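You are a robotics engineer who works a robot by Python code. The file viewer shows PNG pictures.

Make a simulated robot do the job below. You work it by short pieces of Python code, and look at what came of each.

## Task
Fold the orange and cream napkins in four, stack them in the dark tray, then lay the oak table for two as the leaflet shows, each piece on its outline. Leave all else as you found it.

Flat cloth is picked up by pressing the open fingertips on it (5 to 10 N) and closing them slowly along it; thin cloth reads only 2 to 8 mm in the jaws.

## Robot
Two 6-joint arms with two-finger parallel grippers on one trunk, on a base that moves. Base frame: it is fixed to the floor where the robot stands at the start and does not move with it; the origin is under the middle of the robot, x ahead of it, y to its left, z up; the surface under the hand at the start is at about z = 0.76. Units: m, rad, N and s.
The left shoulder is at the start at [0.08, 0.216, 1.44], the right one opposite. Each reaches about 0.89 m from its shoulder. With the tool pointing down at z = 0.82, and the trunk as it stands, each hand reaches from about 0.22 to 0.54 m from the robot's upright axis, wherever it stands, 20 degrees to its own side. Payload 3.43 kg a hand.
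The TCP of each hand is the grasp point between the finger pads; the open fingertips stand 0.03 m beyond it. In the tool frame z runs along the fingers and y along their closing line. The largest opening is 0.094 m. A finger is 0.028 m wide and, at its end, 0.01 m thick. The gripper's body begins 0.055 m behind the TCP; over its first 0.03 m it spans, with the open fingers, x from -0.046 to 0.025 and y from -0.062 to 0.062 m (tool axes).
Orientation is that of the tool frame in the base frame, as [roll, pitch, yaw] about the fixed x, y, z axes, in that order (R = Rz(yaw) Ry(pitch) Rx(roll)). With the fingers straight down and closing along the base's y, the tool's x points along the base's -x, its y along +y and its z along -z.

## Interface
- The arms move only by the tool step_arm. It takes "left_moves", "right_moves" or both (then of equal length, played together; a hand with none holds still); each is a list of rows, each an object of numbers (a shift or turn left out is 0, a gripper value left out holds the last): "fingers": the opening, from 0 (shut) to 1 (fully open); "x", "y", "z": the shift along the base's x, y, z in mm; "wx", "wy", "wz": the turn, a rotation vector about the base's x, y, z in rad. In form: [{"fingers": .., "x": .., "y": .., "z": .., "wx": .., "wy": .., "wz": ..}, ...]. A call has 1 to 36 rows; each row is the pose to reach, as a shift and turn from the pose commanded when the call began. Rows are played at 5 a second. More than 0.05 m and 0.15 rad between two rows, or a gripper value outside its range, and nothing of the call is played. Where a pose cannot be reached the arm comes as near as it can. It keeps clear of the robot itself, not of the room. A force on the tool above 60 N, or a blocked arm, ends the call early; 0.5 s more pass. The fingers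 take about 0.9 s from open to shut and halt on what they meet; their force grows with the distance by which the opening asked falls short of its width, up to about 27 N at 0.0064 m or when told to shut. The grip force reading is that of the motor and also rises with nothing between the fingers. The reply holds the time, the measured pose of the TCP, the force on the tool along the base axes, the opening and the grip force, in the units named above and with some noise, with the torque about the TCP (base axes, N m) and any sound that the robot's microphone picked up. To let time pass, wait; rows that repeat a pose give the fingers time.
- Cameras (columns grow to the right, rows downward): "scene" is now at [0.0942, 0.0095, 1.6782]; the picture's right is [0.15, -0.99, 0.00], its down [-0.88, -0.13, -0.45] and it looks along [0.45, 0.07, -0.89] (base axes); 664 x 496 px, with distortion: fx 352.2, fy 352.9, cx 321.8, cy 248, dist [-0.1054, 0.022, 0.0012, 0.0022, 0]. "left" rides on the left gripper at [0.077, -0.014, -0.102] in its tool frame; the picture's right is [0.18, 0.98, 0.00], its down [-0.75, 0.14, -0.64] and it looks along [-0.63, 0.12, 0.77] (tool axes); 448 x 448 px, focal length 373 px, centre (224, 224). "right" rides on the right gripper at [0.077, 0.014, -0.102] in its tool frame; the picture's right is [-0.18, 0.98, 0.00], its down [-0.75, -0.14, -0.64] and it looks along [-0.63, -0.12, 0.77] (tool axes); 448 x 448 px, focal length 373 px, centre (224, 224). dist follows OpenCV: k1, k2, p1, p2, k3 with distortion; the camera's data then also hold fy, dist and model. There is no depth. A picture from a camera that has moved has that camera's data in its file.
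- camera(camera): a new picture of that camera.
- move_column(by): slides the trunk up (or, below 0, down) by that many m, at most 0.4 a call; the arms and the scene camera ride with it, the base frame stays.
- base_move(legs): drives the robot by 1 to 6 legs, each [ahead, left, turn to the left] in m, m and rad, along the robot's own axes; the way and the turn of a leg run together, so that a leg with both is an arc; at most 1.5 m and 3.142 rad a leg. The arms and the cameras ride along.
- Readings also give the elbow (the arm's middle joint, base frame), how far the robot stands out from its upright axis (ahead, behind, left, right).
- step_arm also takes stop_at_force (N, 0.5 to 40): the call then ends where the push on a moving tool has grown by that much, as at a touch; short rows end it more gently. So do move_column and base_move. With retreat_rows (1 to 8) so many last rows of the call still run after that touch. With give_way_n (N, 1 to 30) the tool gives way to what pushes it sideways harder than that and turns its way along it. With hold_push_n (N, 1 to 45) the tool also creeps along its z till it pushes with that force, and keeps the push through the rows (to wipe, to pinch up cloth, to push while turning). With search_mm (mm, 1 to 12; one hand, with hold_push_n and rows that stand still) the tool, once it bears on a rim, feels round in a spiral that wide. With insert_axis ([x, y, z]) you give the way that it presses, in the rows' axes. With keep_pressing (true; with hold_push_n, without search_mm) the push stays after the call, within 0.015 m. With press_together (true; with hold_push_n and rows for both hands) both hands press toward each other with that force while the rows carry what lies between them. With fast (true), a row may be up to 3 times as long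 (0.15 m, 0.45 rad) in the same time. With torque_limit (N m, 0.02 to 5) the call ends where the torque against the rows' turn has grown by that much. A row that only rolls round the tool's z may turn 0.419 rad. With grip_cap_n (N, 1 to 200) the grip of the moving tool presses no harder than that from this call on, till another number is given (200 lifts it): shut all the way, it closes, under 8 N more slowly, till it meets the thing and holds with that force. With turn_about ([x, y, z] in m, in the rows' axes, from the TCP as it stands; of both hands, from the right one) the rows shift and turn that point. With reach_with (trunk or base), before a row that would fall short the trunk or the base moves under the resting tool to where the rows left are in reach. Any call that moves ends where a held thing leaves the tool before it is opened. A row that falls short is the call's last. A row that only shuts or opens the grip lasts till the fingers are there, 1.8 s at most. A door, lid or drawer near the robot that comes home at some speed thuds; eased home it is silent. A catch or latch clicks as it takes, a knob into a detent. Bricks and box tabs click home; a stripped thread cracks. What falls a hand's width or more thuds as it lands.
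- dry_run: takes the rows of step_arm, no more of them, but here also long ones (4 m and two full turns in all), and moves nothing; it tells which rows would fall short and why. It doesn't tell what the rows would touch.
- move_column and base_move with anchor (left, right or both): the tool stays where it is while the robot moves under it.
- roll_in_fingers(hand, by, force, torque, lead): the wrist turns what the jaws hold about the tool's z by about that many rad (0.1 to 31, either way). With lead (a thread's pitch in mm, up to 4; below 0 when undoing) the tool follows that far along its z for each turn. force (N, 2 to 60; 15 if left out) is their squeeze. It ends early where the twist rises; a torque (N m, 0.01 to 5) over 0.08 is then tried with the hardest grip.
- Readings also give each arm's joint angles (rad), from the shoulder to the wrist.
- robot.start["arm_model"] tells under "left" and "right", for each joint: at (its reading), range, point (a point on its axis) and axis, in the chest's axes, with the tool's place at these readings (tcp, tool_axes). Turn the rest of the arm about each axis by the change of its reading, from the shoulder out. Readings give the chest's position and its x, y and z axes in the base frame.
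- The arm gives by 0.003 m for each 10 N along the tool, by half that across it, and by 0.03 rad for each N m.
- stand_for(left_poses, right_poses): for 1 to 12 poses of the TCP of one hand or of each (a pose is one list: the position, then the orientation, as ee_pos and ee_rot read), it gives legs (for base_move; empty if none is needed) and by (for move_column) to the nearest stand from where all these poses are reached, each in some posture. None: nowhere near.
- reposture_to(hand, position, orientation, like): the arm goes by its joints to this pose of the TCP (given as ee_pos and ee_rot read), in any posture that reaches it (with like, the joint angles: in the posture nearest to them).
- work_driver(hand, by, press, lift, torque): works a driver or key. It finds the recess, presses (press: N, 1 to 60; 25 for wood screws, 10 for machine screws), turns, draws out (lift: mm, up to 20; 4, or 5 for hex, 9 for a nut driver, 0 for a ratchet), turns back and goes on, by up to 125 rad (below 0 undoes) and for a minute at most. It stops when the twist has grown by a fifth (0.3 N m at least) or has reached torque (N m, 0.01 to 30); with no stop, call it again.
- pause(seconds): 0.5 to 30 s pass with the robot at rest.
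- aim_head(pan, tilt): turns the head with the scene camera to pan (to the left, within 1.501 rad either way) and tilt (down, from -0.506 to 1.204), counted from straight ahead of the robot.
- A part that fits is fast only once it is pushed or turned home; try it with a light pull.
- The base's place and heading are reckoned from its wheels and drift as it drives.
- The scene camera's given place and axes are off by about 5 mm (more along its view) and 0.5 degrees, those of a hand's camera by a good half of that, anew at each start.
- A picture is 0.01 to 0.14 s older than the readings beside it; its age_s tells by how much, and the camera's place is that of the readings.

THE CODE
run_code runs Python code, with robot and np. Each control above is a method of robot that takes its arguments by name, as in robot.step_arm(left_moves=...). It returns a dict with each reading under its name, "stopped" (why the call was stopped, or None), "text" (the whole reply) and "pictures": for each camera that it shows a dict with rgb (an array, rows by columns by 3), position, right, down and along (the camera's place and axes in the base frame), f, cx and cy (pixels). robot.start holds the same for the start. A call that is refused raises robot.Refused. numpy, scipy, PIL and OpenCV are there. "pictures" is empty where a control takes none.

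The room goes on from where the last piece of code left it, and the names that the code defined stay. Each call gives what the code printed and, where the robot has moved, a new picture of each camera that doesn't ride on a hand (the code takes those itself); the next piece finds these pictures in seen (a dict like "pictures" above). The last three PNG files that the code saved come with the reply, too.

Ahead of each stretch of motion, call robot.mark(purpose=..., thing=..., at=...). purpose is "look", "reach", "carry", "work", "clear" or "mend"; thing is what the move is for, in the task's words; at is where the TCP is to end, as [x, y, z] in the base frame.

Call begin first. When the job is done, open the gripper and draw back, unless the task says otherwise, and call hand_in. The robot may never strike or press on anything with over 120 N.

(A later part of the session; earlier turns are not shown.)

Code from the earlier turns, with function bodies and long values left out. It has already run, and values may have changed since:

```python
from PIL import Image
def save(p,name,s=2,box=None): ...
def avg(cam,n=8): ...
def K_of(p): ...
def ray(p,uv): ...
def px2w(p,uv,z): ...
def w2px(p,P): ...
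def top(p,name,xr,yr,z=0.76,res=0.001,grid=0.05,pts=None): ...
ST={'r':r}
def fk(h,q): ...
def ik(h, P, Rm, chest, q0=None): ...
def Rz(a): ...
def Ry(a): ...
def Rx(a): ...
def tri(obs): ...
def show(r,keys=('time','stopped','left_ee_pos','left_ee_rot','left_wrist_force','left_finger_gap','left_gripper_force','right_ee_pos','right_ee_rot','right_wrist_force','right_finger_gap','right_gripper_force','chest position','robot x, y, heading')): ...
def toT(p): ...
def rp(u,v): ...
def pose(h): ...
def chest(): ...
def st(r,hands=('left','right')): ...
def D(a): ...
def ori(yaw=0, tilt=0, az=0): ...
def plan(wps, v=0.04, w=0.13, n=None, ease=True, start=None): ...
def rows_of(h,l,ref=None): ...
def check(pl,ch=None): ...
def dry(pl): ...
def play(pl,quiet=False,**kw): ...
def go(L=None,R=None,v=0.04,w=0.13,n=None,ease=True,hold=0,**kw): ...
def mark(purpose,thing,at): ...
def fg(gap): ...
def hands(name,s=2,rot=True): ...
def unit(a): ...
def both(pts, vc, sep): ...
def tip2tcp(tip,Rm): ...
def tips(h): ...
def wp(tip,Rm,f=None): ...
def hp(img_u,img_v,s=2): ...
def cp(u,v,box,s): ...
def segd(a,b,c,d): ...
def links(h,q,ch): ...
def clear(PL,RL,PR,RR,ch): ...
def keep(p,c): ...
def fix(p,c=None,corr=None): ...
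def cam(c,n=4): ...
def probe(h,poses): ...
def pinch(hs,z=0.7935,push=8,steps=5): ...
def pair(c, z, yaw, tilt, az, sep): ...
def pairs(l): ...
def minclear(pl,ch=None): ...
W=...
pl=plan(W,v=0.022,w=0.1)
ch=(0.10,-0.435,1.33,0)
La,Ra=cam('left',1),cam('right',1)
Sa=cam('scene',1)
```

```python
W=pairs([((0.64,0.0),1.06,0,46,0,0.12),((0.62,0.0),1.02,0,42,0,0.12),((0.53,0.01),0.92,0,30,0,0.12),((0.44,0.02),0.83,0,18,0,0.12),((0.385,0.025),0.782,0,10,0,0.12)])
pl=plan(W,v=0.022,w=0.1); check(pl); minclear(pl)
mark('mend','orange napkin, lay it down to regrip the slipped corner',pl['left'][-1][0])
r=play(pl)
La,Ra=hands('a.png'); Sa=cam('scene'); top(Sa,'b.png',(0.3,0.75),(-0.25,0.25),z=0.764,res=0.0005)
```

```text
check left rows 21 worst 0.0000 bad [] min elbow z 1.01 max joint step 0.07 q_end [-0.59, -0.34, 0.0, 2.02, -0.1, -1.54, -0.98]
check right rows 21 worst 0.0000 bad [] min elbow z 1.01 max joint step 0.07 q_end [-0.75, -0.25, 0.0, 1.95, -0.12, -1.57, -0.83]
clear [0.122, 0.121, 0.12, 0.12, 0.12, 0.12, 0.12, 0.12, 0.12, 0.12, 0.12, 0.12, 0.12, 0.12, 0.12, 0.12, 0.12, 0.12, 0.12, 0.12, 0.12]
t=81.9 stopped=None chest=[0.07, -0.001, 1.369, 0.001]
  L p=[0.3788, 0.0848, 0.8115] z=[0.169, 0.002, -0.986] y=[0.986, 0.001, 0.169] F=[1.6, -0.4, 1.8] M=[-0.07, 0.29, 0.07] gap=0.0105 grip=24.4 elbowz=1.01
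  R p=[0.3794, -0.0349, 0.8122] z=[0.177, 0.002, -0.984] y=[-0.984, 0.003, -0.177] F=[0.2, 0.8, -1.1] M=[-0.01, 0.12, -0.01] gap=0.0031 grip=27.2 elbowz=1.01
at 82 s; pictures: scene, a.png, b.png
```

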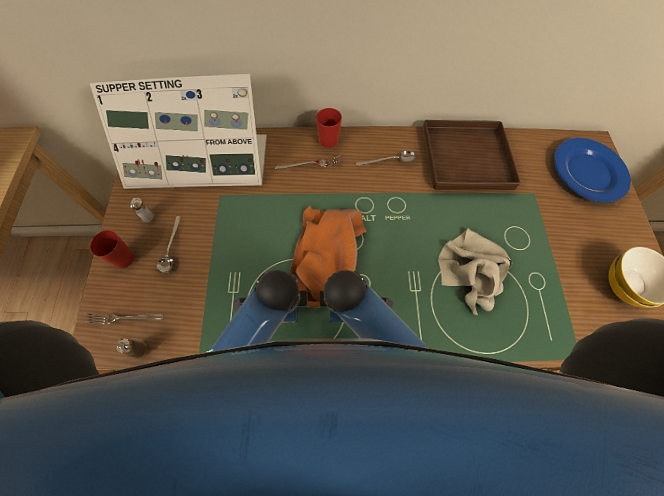

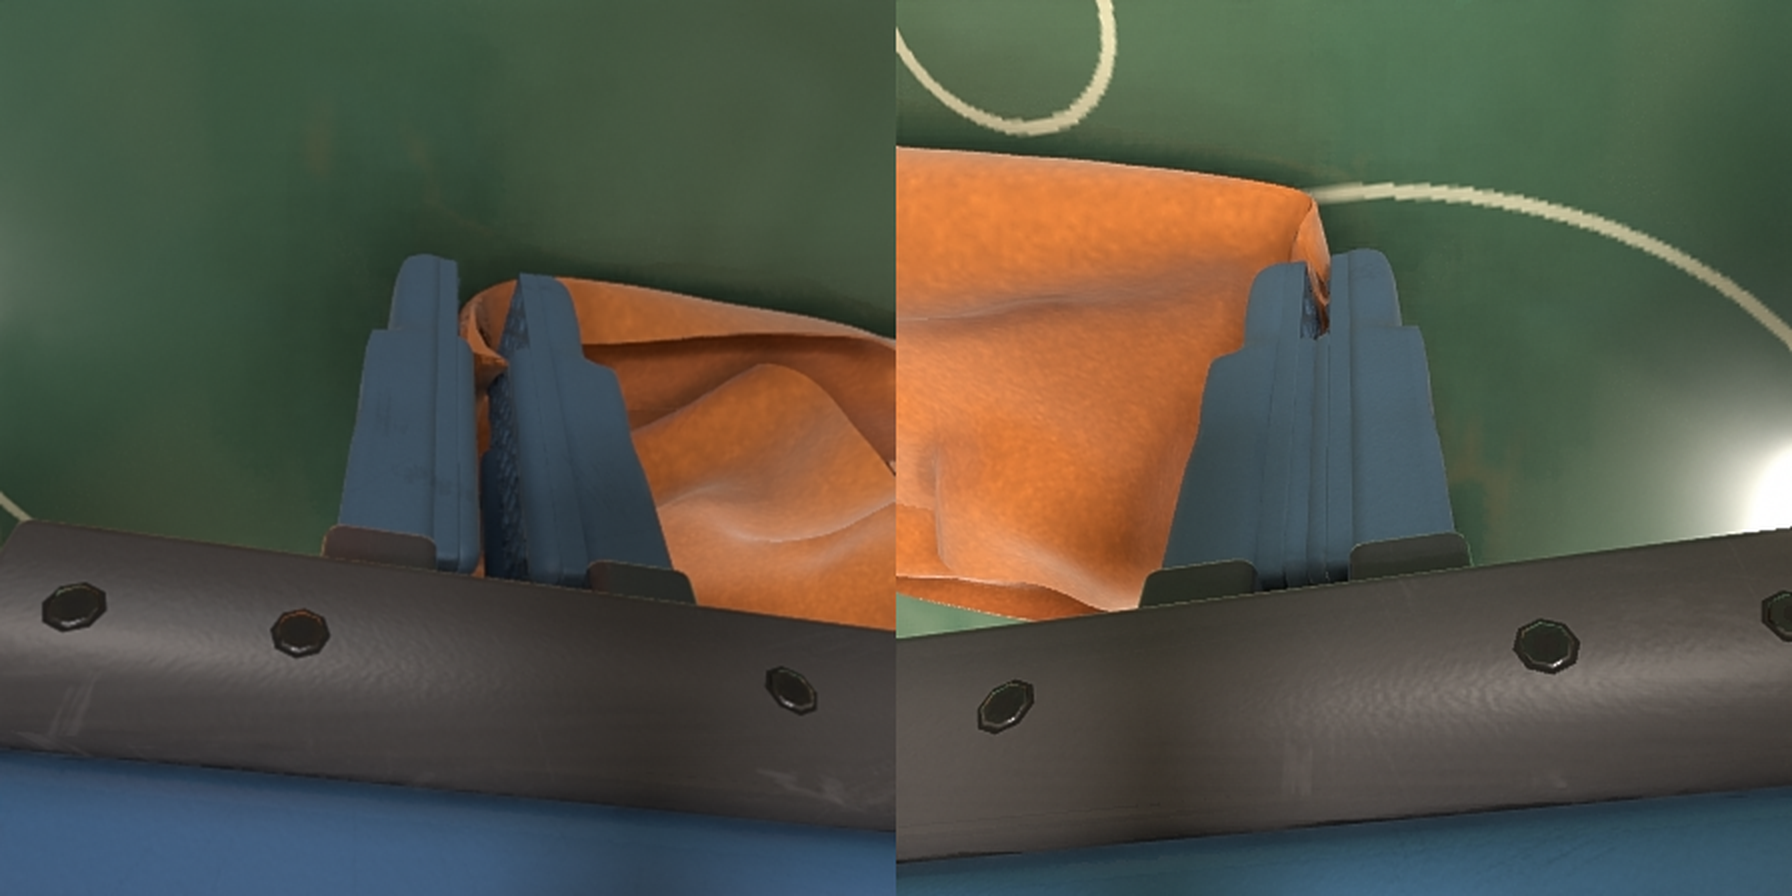

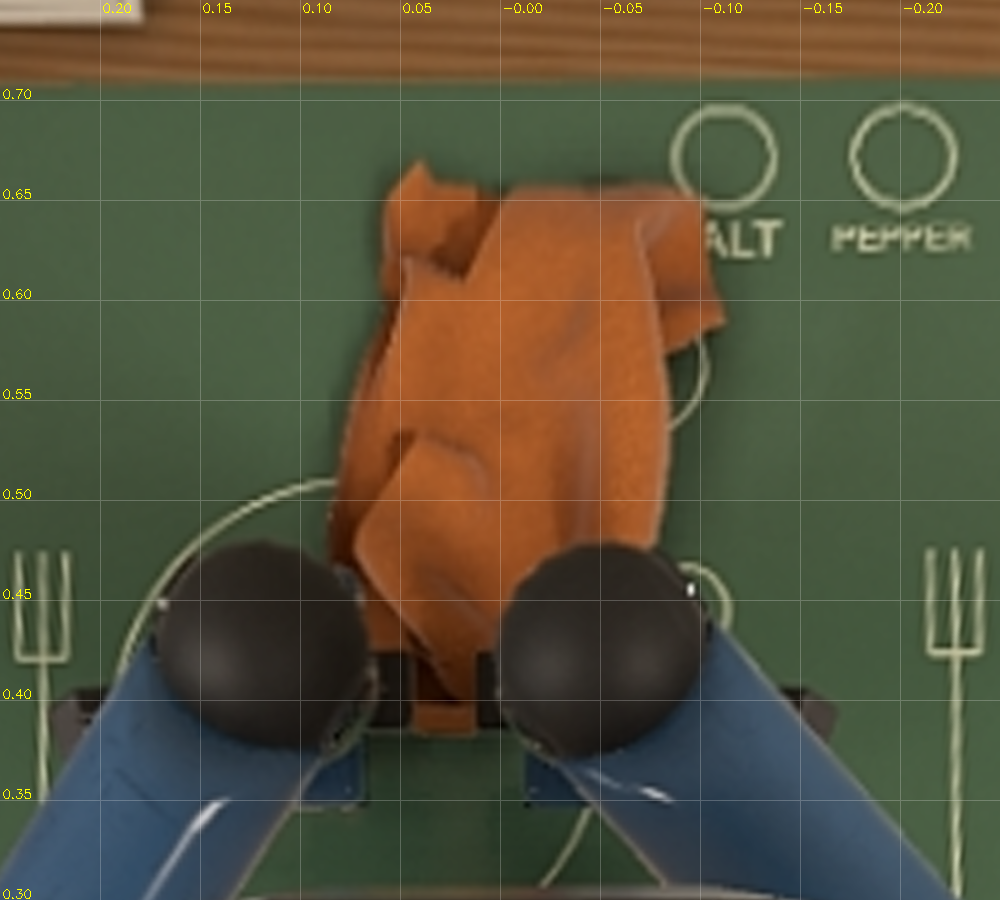

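```python
mark('mend','orange napkin, slipped corner',[0.51,0.0,0.87])
p,Rm=pose('right')
r=go(R=[(p+[0,0,-0.003],Rm,fg(0.03)),(p+[0.005,-0.005,0.03],Rm,fg(0.05)),([0.50,-0.005,0.875],ori(90),fg(0.05))],v=0.025)
La,Ra=hands('a.png'); Sa=cam('scene'); a=top(Sa,None,(0.36,0.62),(-0.08,0.14),z=0.78,res=0.0003,grid=0.02); b=top(Ra,None,(0.36,0.62),(-0.08,0.14),z=0.78,res=0.0003,grid=0.02)
Image.fromarray(np.hstack([a,b])).save('b.png')
```

```text
t=84.0 stopped=None chest=[0.07, -0.001, 1.369, 0.001]
  R p=[0.5, -0.0054, 0.8751] z=[0.002, -0.0, -1.0] y=[-1.0, 0.001, -0.002] F=[1.2, -0.0, -1.5] M=[-0.02, 0.11, 0.18] gap=0.0501 grip=0.1 elbowz=1.02
at 84 s; pictures: scene, a.png, b.png
```

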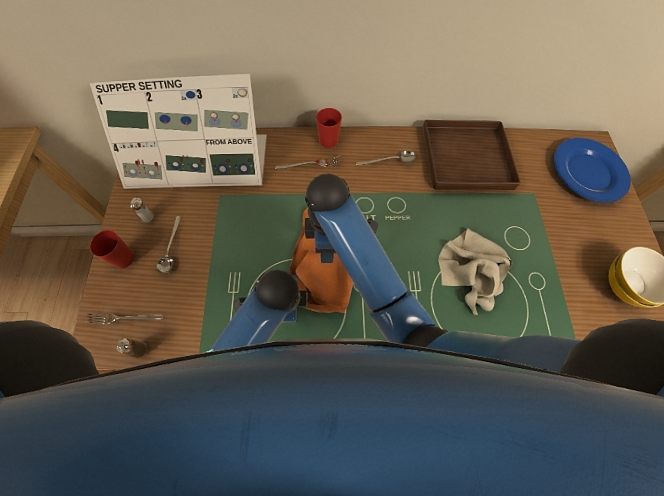

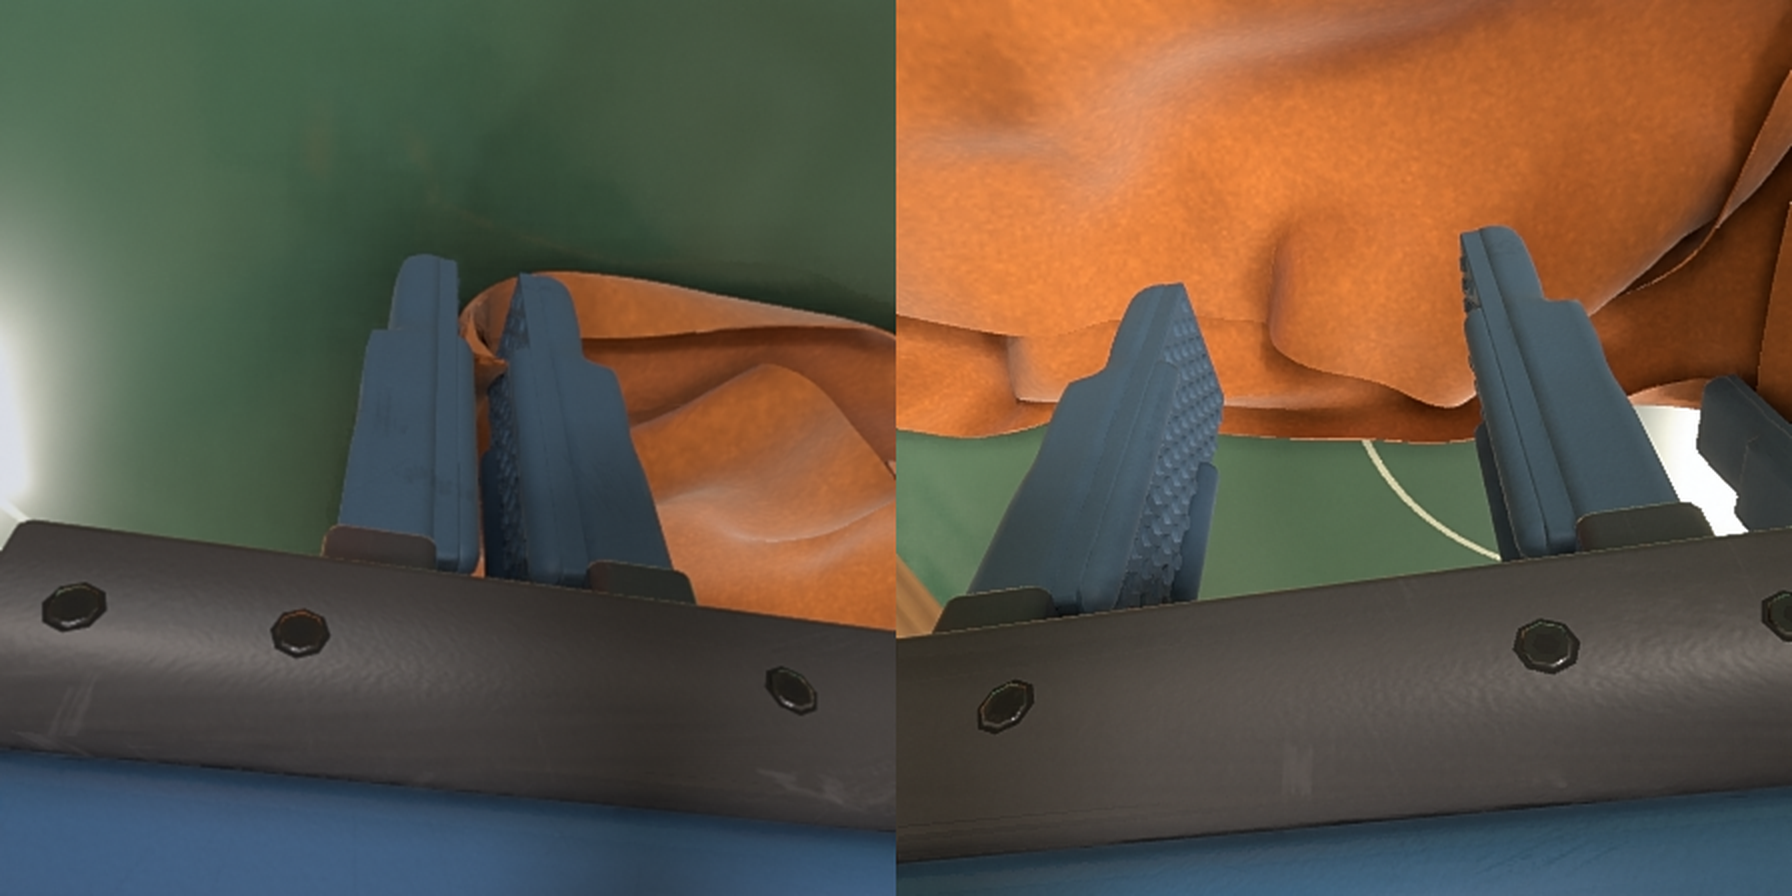

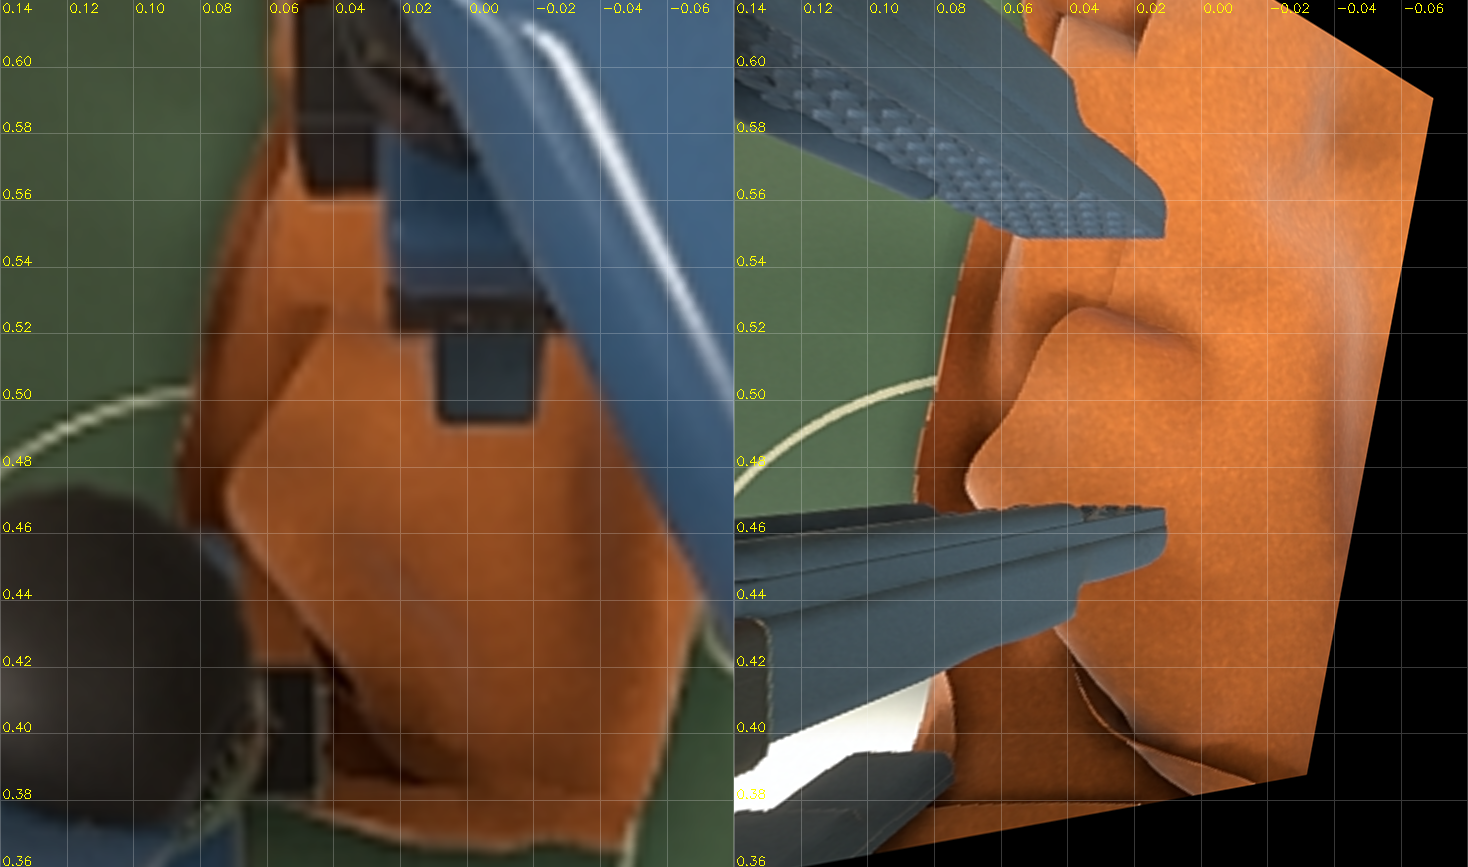

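```python
tl=tips('left')
g=np.array([0.4835,0.042,0])
pl=plan({'left':[wp(tl,ori(-90,25,-45),0),wp(tl,ori(-90,32,-50),0)],'right':[(g+[0.005,-0.015,0.86],ori(55),fg(0.042)),(g+[0,0,0.815],ori(45),fg(0.042))]},v=0.025)
check(pl); minclear(pl); dry(pl)
r=play(pl)
La,Ra=hands('a.png')
```

```text
check left rows 8 worst 0.0000 bad [] min elbow z 1.02 max joint step 0.10 q_end [-0.22, -0.54, 0.0, 2.05, 0.37, -1.07, -1.46]
check right rows 8 worst 0.0000 bad [] min elbow z 1.02 max joint step 0.15 q_end [-0.66, 0.18, 0.0, 1.51, 0.0, -1.69, -0.13]
clear [0.167, 0.169, 0.17, 0.169, 0.167, 0.163, 0.155, 0.153]
every row is in reach
t=86.0 stopped=None chest=[0.07, -0.0, 1.369, 0.001]
  L p=[0.3741, 0.097, 0.8069] z=[0.347, -0.403, -0.847] y=[0.935, 0.074, 0.348] F=[-1.2, -0.4, 3.1] M=[0.25, -0.16, 0.18] gap=0.0105 grip=24.7 elbowz=1.04
  R p=[0.4835, 0.0425, 0.8142] z=[0.0, 0.003, -1.0] y=[-0.707, 0.708, 0.002] F=[-0.7, 0.5, 0.8] M=[0.07, -0.21, -0.04] gap=0.0411 grip=0.0 elbowz=1.02
at 86 s; pictures: scene, a.png
```

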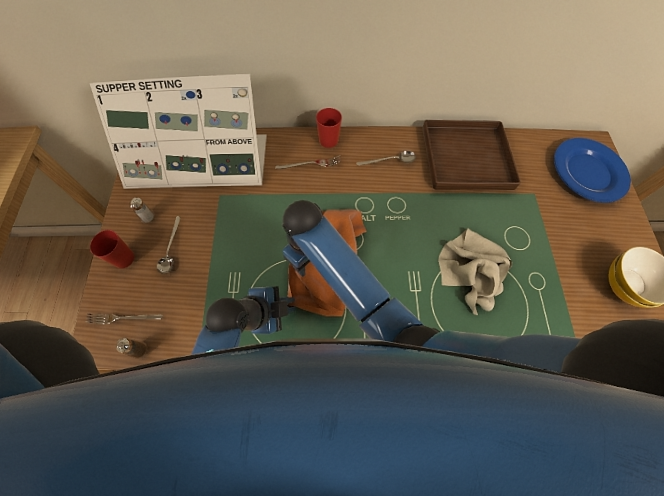

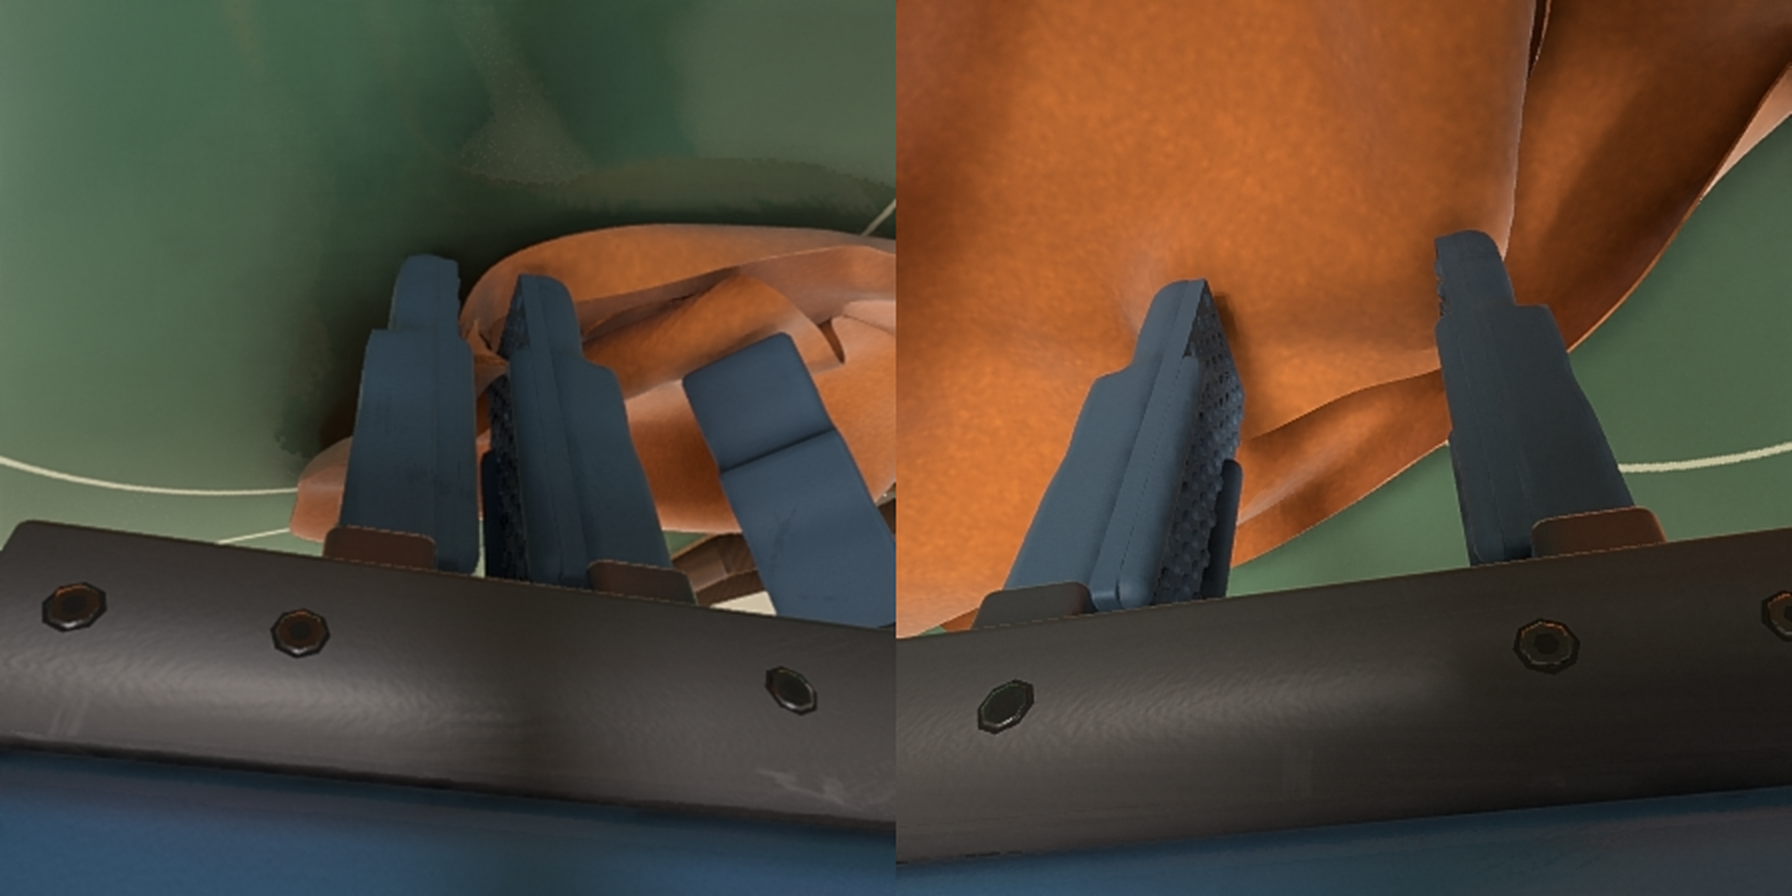

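```python
r=go(R=[(g+[0,0,0.799],)],v=0.012,quiet=True)
r=pinch(['right'],z=0.795,push=6,steps=4)
La,Ra=hands('a.png')
```

```text
t=94.6 stopped=None chest=[0.069, -0.001, 1.369, 0.001]
  R p=[0.4831, 0.0428, 0.7928] z=[0.0, 0.003, -1.0] y=[-0.708, 0.706, 0.002] F=[-1.5, 1.6, 6.2] M=[0.02, 0.08, -0.03] gap=0.0000 grip=1.9 elbowz=1.02
at 95 s; pictures: scene, a.png
```

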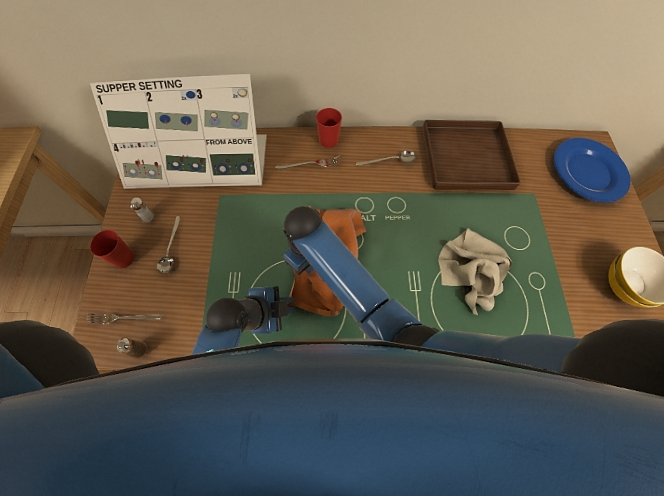

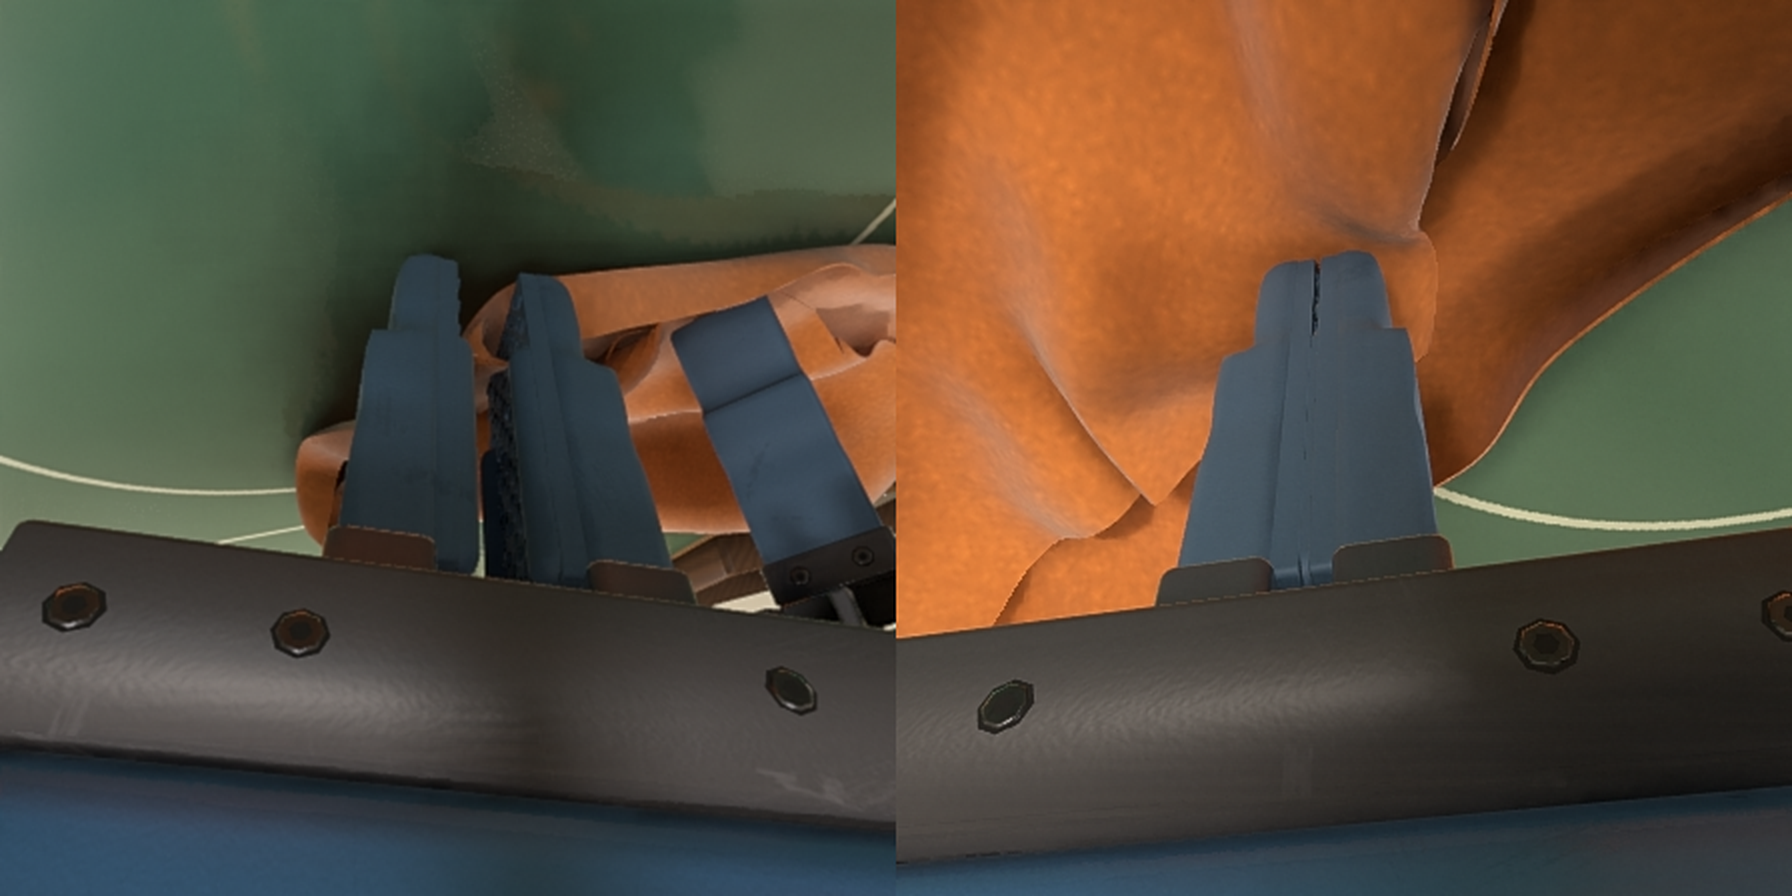

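```python
r=go(R=[(g+[0,0,0.805],None,0),(g+[0,0,0.85],None,fg(0.05))],v=0.018)
La,Ra=hands('a.png'); top(Ra,'b.png',(0.38,0.60),(-0.06,0.14),z=0.77,res=0.00025,grid=0.02)
```

```text
t=96.1 stopped=None chest=[0.07, -0.0, 1.369, 0.001]
  R p=[0.4837, 0.0405, 0.8474] z=[0.001, 0.003, -1.0] y=[-0.708, 0.706, 0.002] F=[1.4, 2.2, -3.4] M=[-0.12, 0.39, -0.08] gap=0.0501 grip=0.0 elbowz=1.02
at 96 s; pictures: scene, a.png, b.png
```

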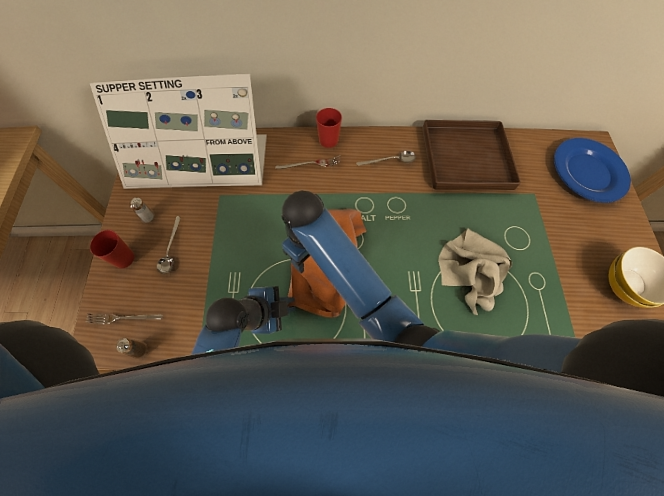

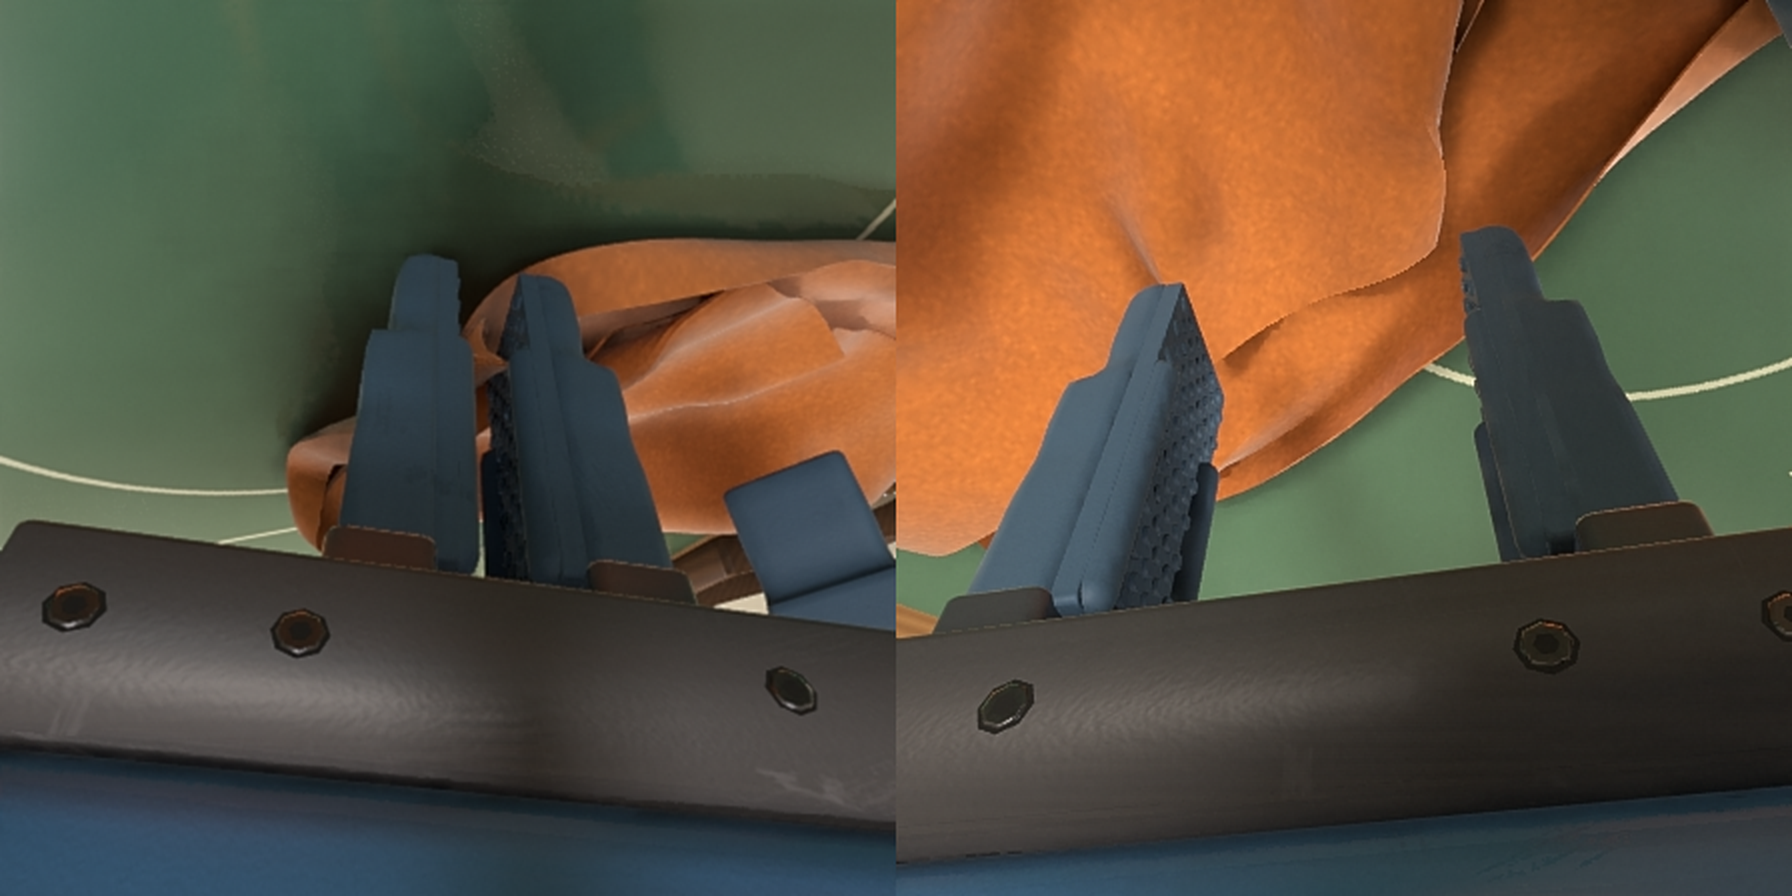

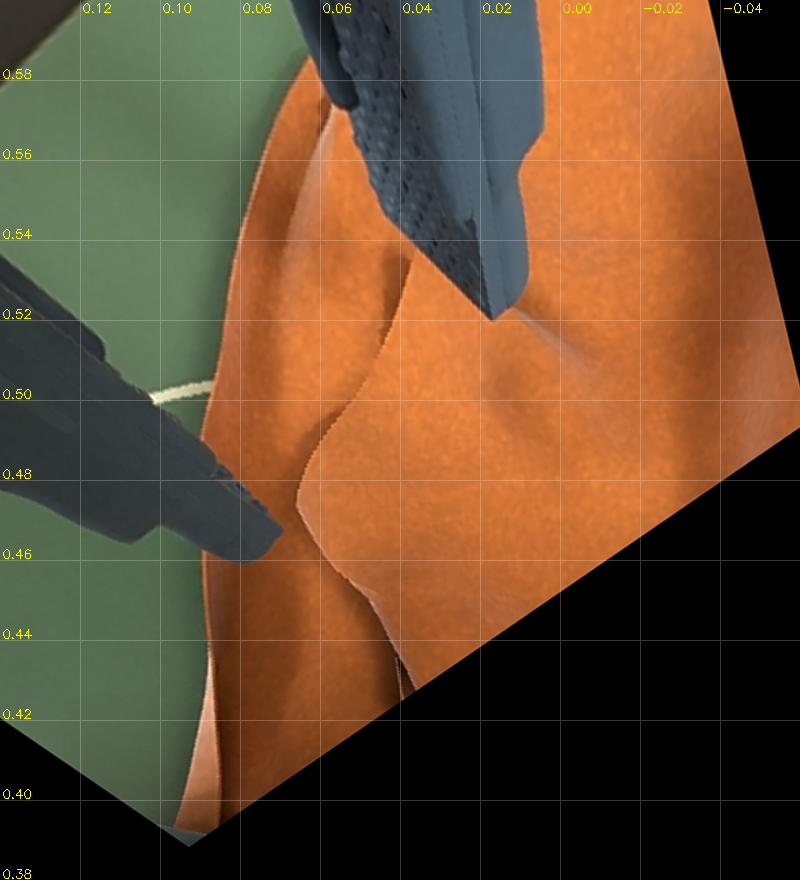

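```python
g=np.array([0.476,0.065,0])+0.016*unit(216)+0.016*unit(-54); print(g)
r=go(R=[(g+[0,0,0.80],ori(36),fg(0.05))],v=0.015,quiet=True)
r=pinch(['right'],z=0.795,push=7,steps=3)
La,Ra=hands('a.png')
```

```text
[0.47246029 0.04265116 0.        ]
t=105.5 stopped=None chest=[0.07, -0.0, 1.369, 0.001]
  R p=[0.4735, 0.0432, 0.7917] z=[0.002, -0.003, -1.0] y=[-0.589, 0.808, -0.004] F=[0.2, -0.1, 5.8] M=[0.11, -0.08, -0.14] gap=0.0058 grip=3.9 elbowz=1.02
at 106 s; pictures: scene, a.png
```

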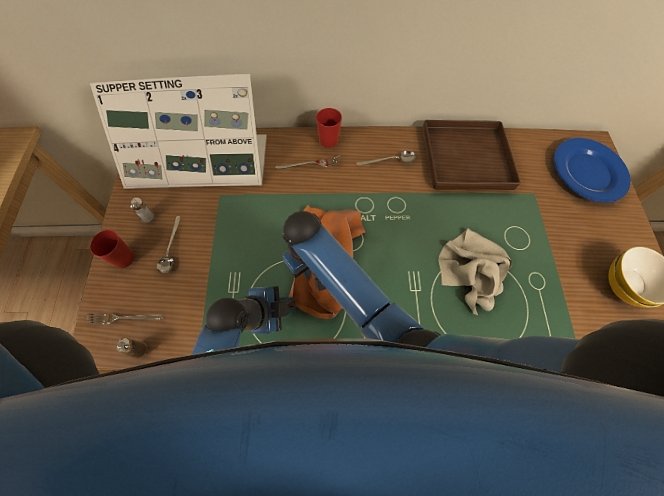

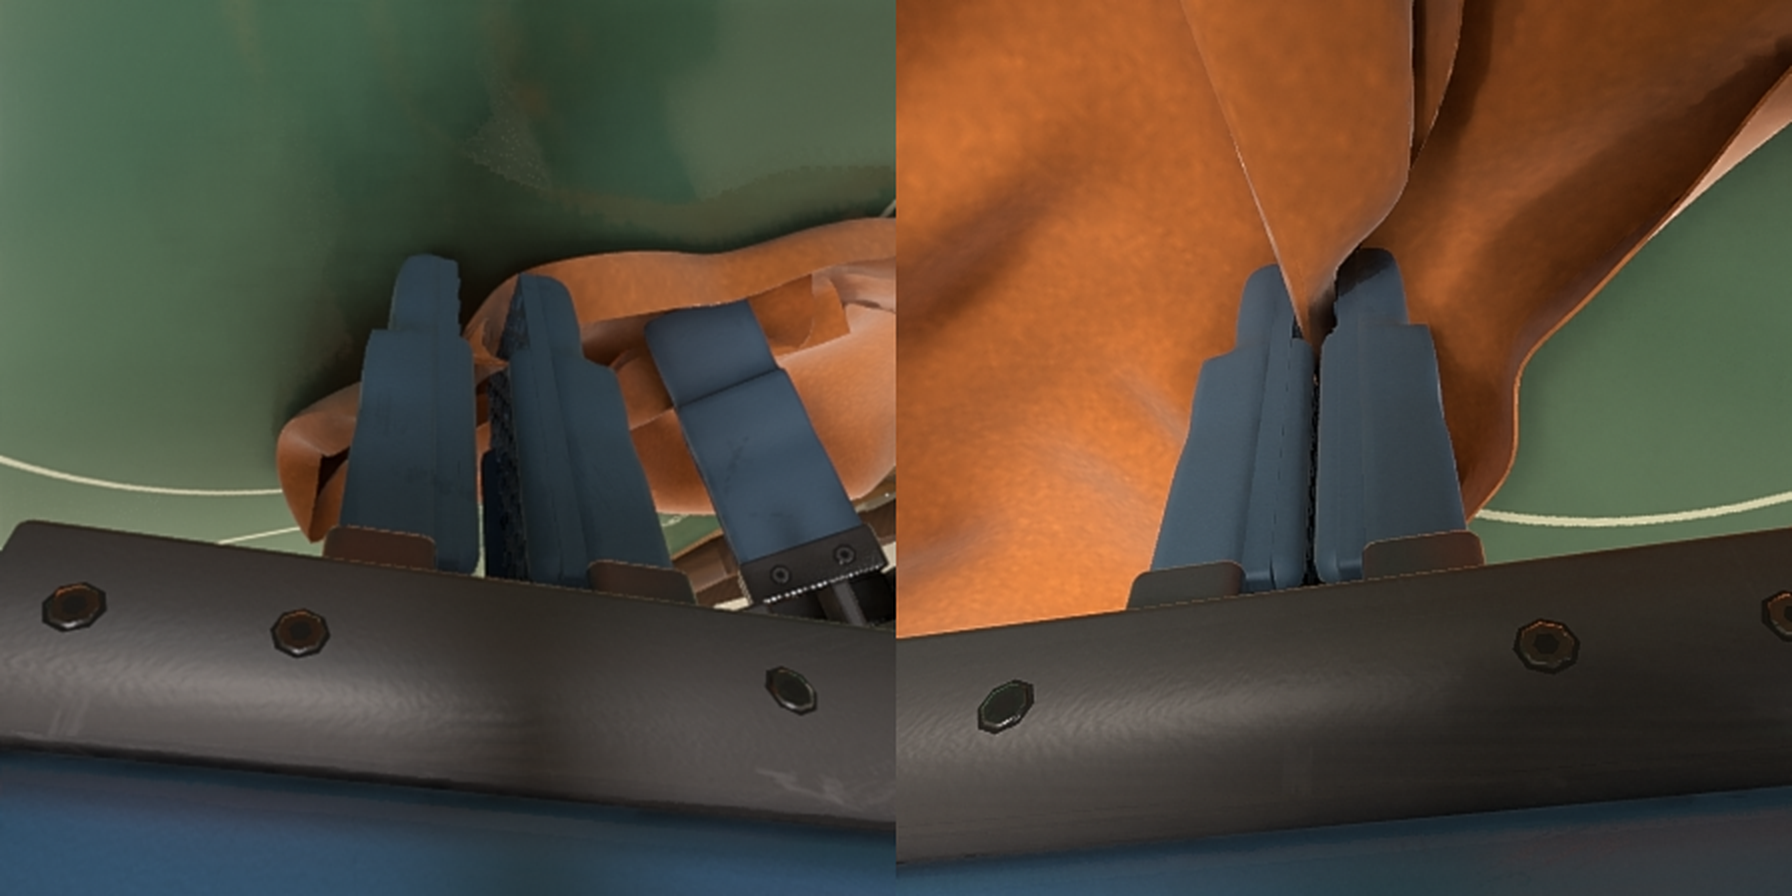

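```python
mark('mend','orange napkin, open it out',[0.45,-0.09,0.90])
pl=plan({'left':[wp(tips('left')+[0,0,0.005],ori(-90,25,-40),0),wp([0.40,0.12,0.83],ori(-90,15,0),0)],'right':[([0.47,0.025,0.85],ori(25),0),([0.45,-0.09,0.90],ori(-45,10),0)]},v=0.025)
check(pl); minclear(pl)
r=play(pl)
La,Ra=hands('a.png'); Sa=cam('scene'); top(Sa,'b.png',(0.3,0.75),(-0.25,0.25),z=0.764,res=0.0005)
```

```text
check left rows 13 worst 0.0000 bad [] min elbow z 1.02 max joint step 0.10 q_end [-0.47, -0.39, 0.0, 2.2, -0.12, -1.57, -1.12]
check right rows 13 worst 0.0000 bad [] min elbow z 1.01 max joint step 0.12 q_end [-0.44, -0.13, 0.0, 2.13, -0.08, -1.84, 1.2]
clear [0.143, 0.144, 0.148, 0.152, 0.156, 0.161, 0.167, 0.174, 0.183, 0.192, 0.204, 0.217, 0.222]
t=108.6 stopped=None chest=[0.071, -0.0, 1.369, 0.001]
  L p=[0.3924, 0.1197, 0.8592] z=[0.252, -0.002, -0.968] y=[0.968, -0.0, 0.252] F=[-0.6, -1.9, -0.1] M=[0.23, -0.05, 0.03] gap=0.0105 grip=24.4 elbowz=1.02
  R p=[0.4491, -0.0906, 0.8968] z=[0.174, 0.005, -0.985] y=[0.696, 0.706, 0.126] F=[1.0, 2.7, -1.8] M=[-0.34, 0.33, -0.04] gap=0.0029 grip=26.6 elbowz=1.00
at 109 s; pictures: scene, a.png, b.png
```

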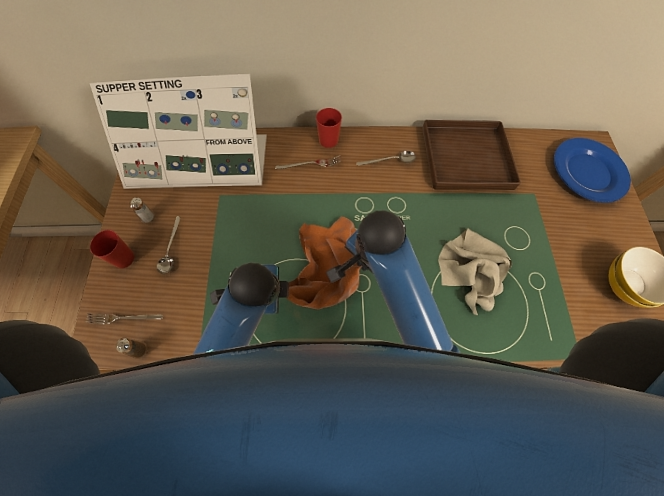

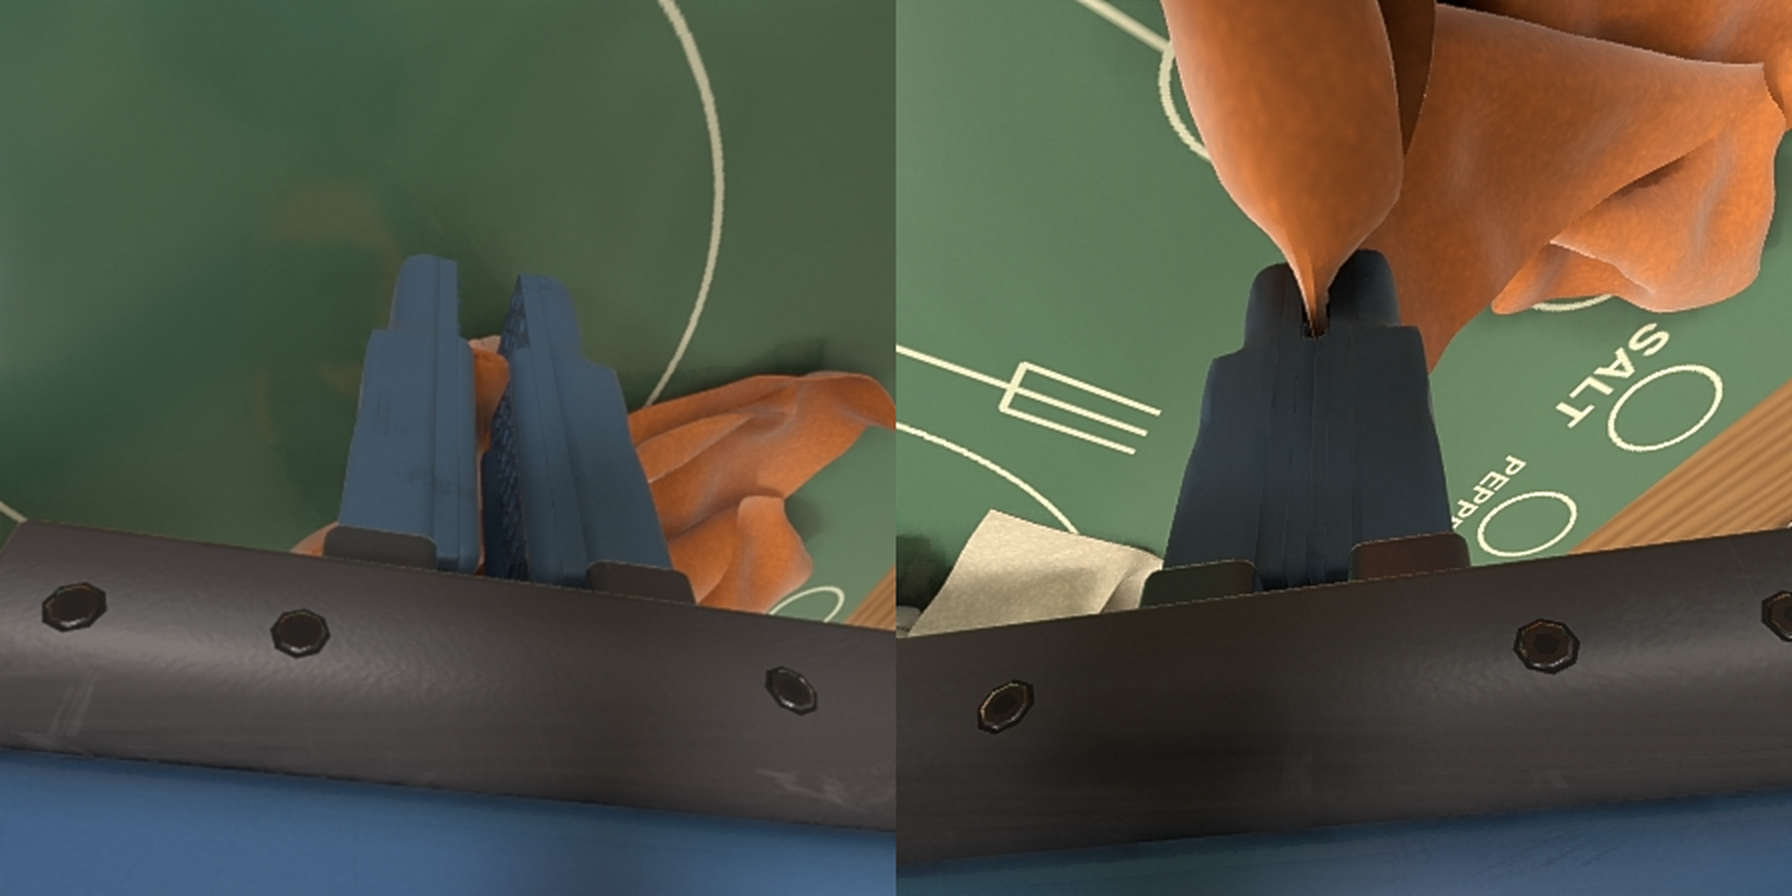

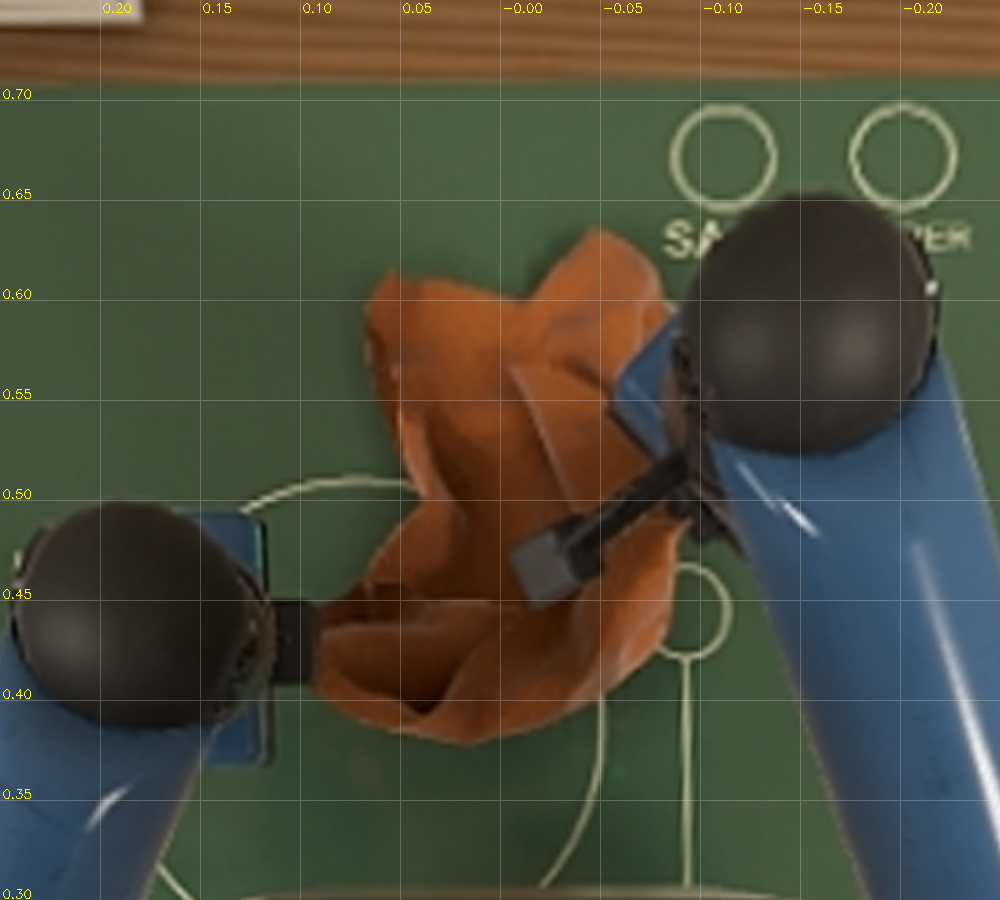

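```python
pl=plan({'left':[wp([0.46,0.15,0.96],ori(-90,28),0),wp([0.55,0.16,1.11],ori(-90,45),0)],'right':[wp([0.48,-0.10,0.97],ori(-75,28),0),wp([0.55,-0.105,1.11],ori(-90,45),0)]},v=0.025)
check(pl); minclear(pl)
r=play(pl)
La,Ra=cam('left',1),cam('right',1); Image.fromarray(np.hstack([La['rgb'],Ra['rgb']])).resize((1792,896),Image.LANCZOS).save('a.png')
Sa=cam('scene',1); save(Sa,'b.png',6,(210,130,430,300))
```

```text
check left rows 14 worst 0.0094 bad [9, 10, 11, 12, 13] min elbow z 1.01 max joint step 0.07 q_end [-0.24, 0.09, 0.0, 2.57, -0.18, -1.9, -1.46]
check right rows 14 worst 0.0000 bad [] min elbow z 1.01 max joint step 0.09 q_end [-0.44, 0.11, 0.0, 2.54, -0.33, -1.9, 1.79]
clear [0.224, 0.23, 0.236, 0.242, 0.247, 0.25, 0.253, 0.256, 0.259, 0.26, 0.261, 0.261, 0.261, 0.261]
t=111.4 stopped=None chest=[0.07, -0.001, 1.369, 0.001]
  L p=[0.4752, 0.1555, 1.0398] z=[0.565, 0.005, -0.825] y=[0.825, 0.007, 0.565] F=[-1.7, -1.0, 1.1] M=[0.0, 0.01, -0.06] gap=0.0105 grip=24.2 elbowz=1.01
  R p=[0.4917, -0.1032, 1.0641] z=[0.599, 0.008, -0.801] y=[0.794, 0.127, 0.595] F=[0.3, 1.5, -1.7] M=[-0.25, 0.05, -0.15] gap=0.0029 grip=27.3 elbowz=1.00
at 113 s; pictures: scene, a.png, b.png
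```

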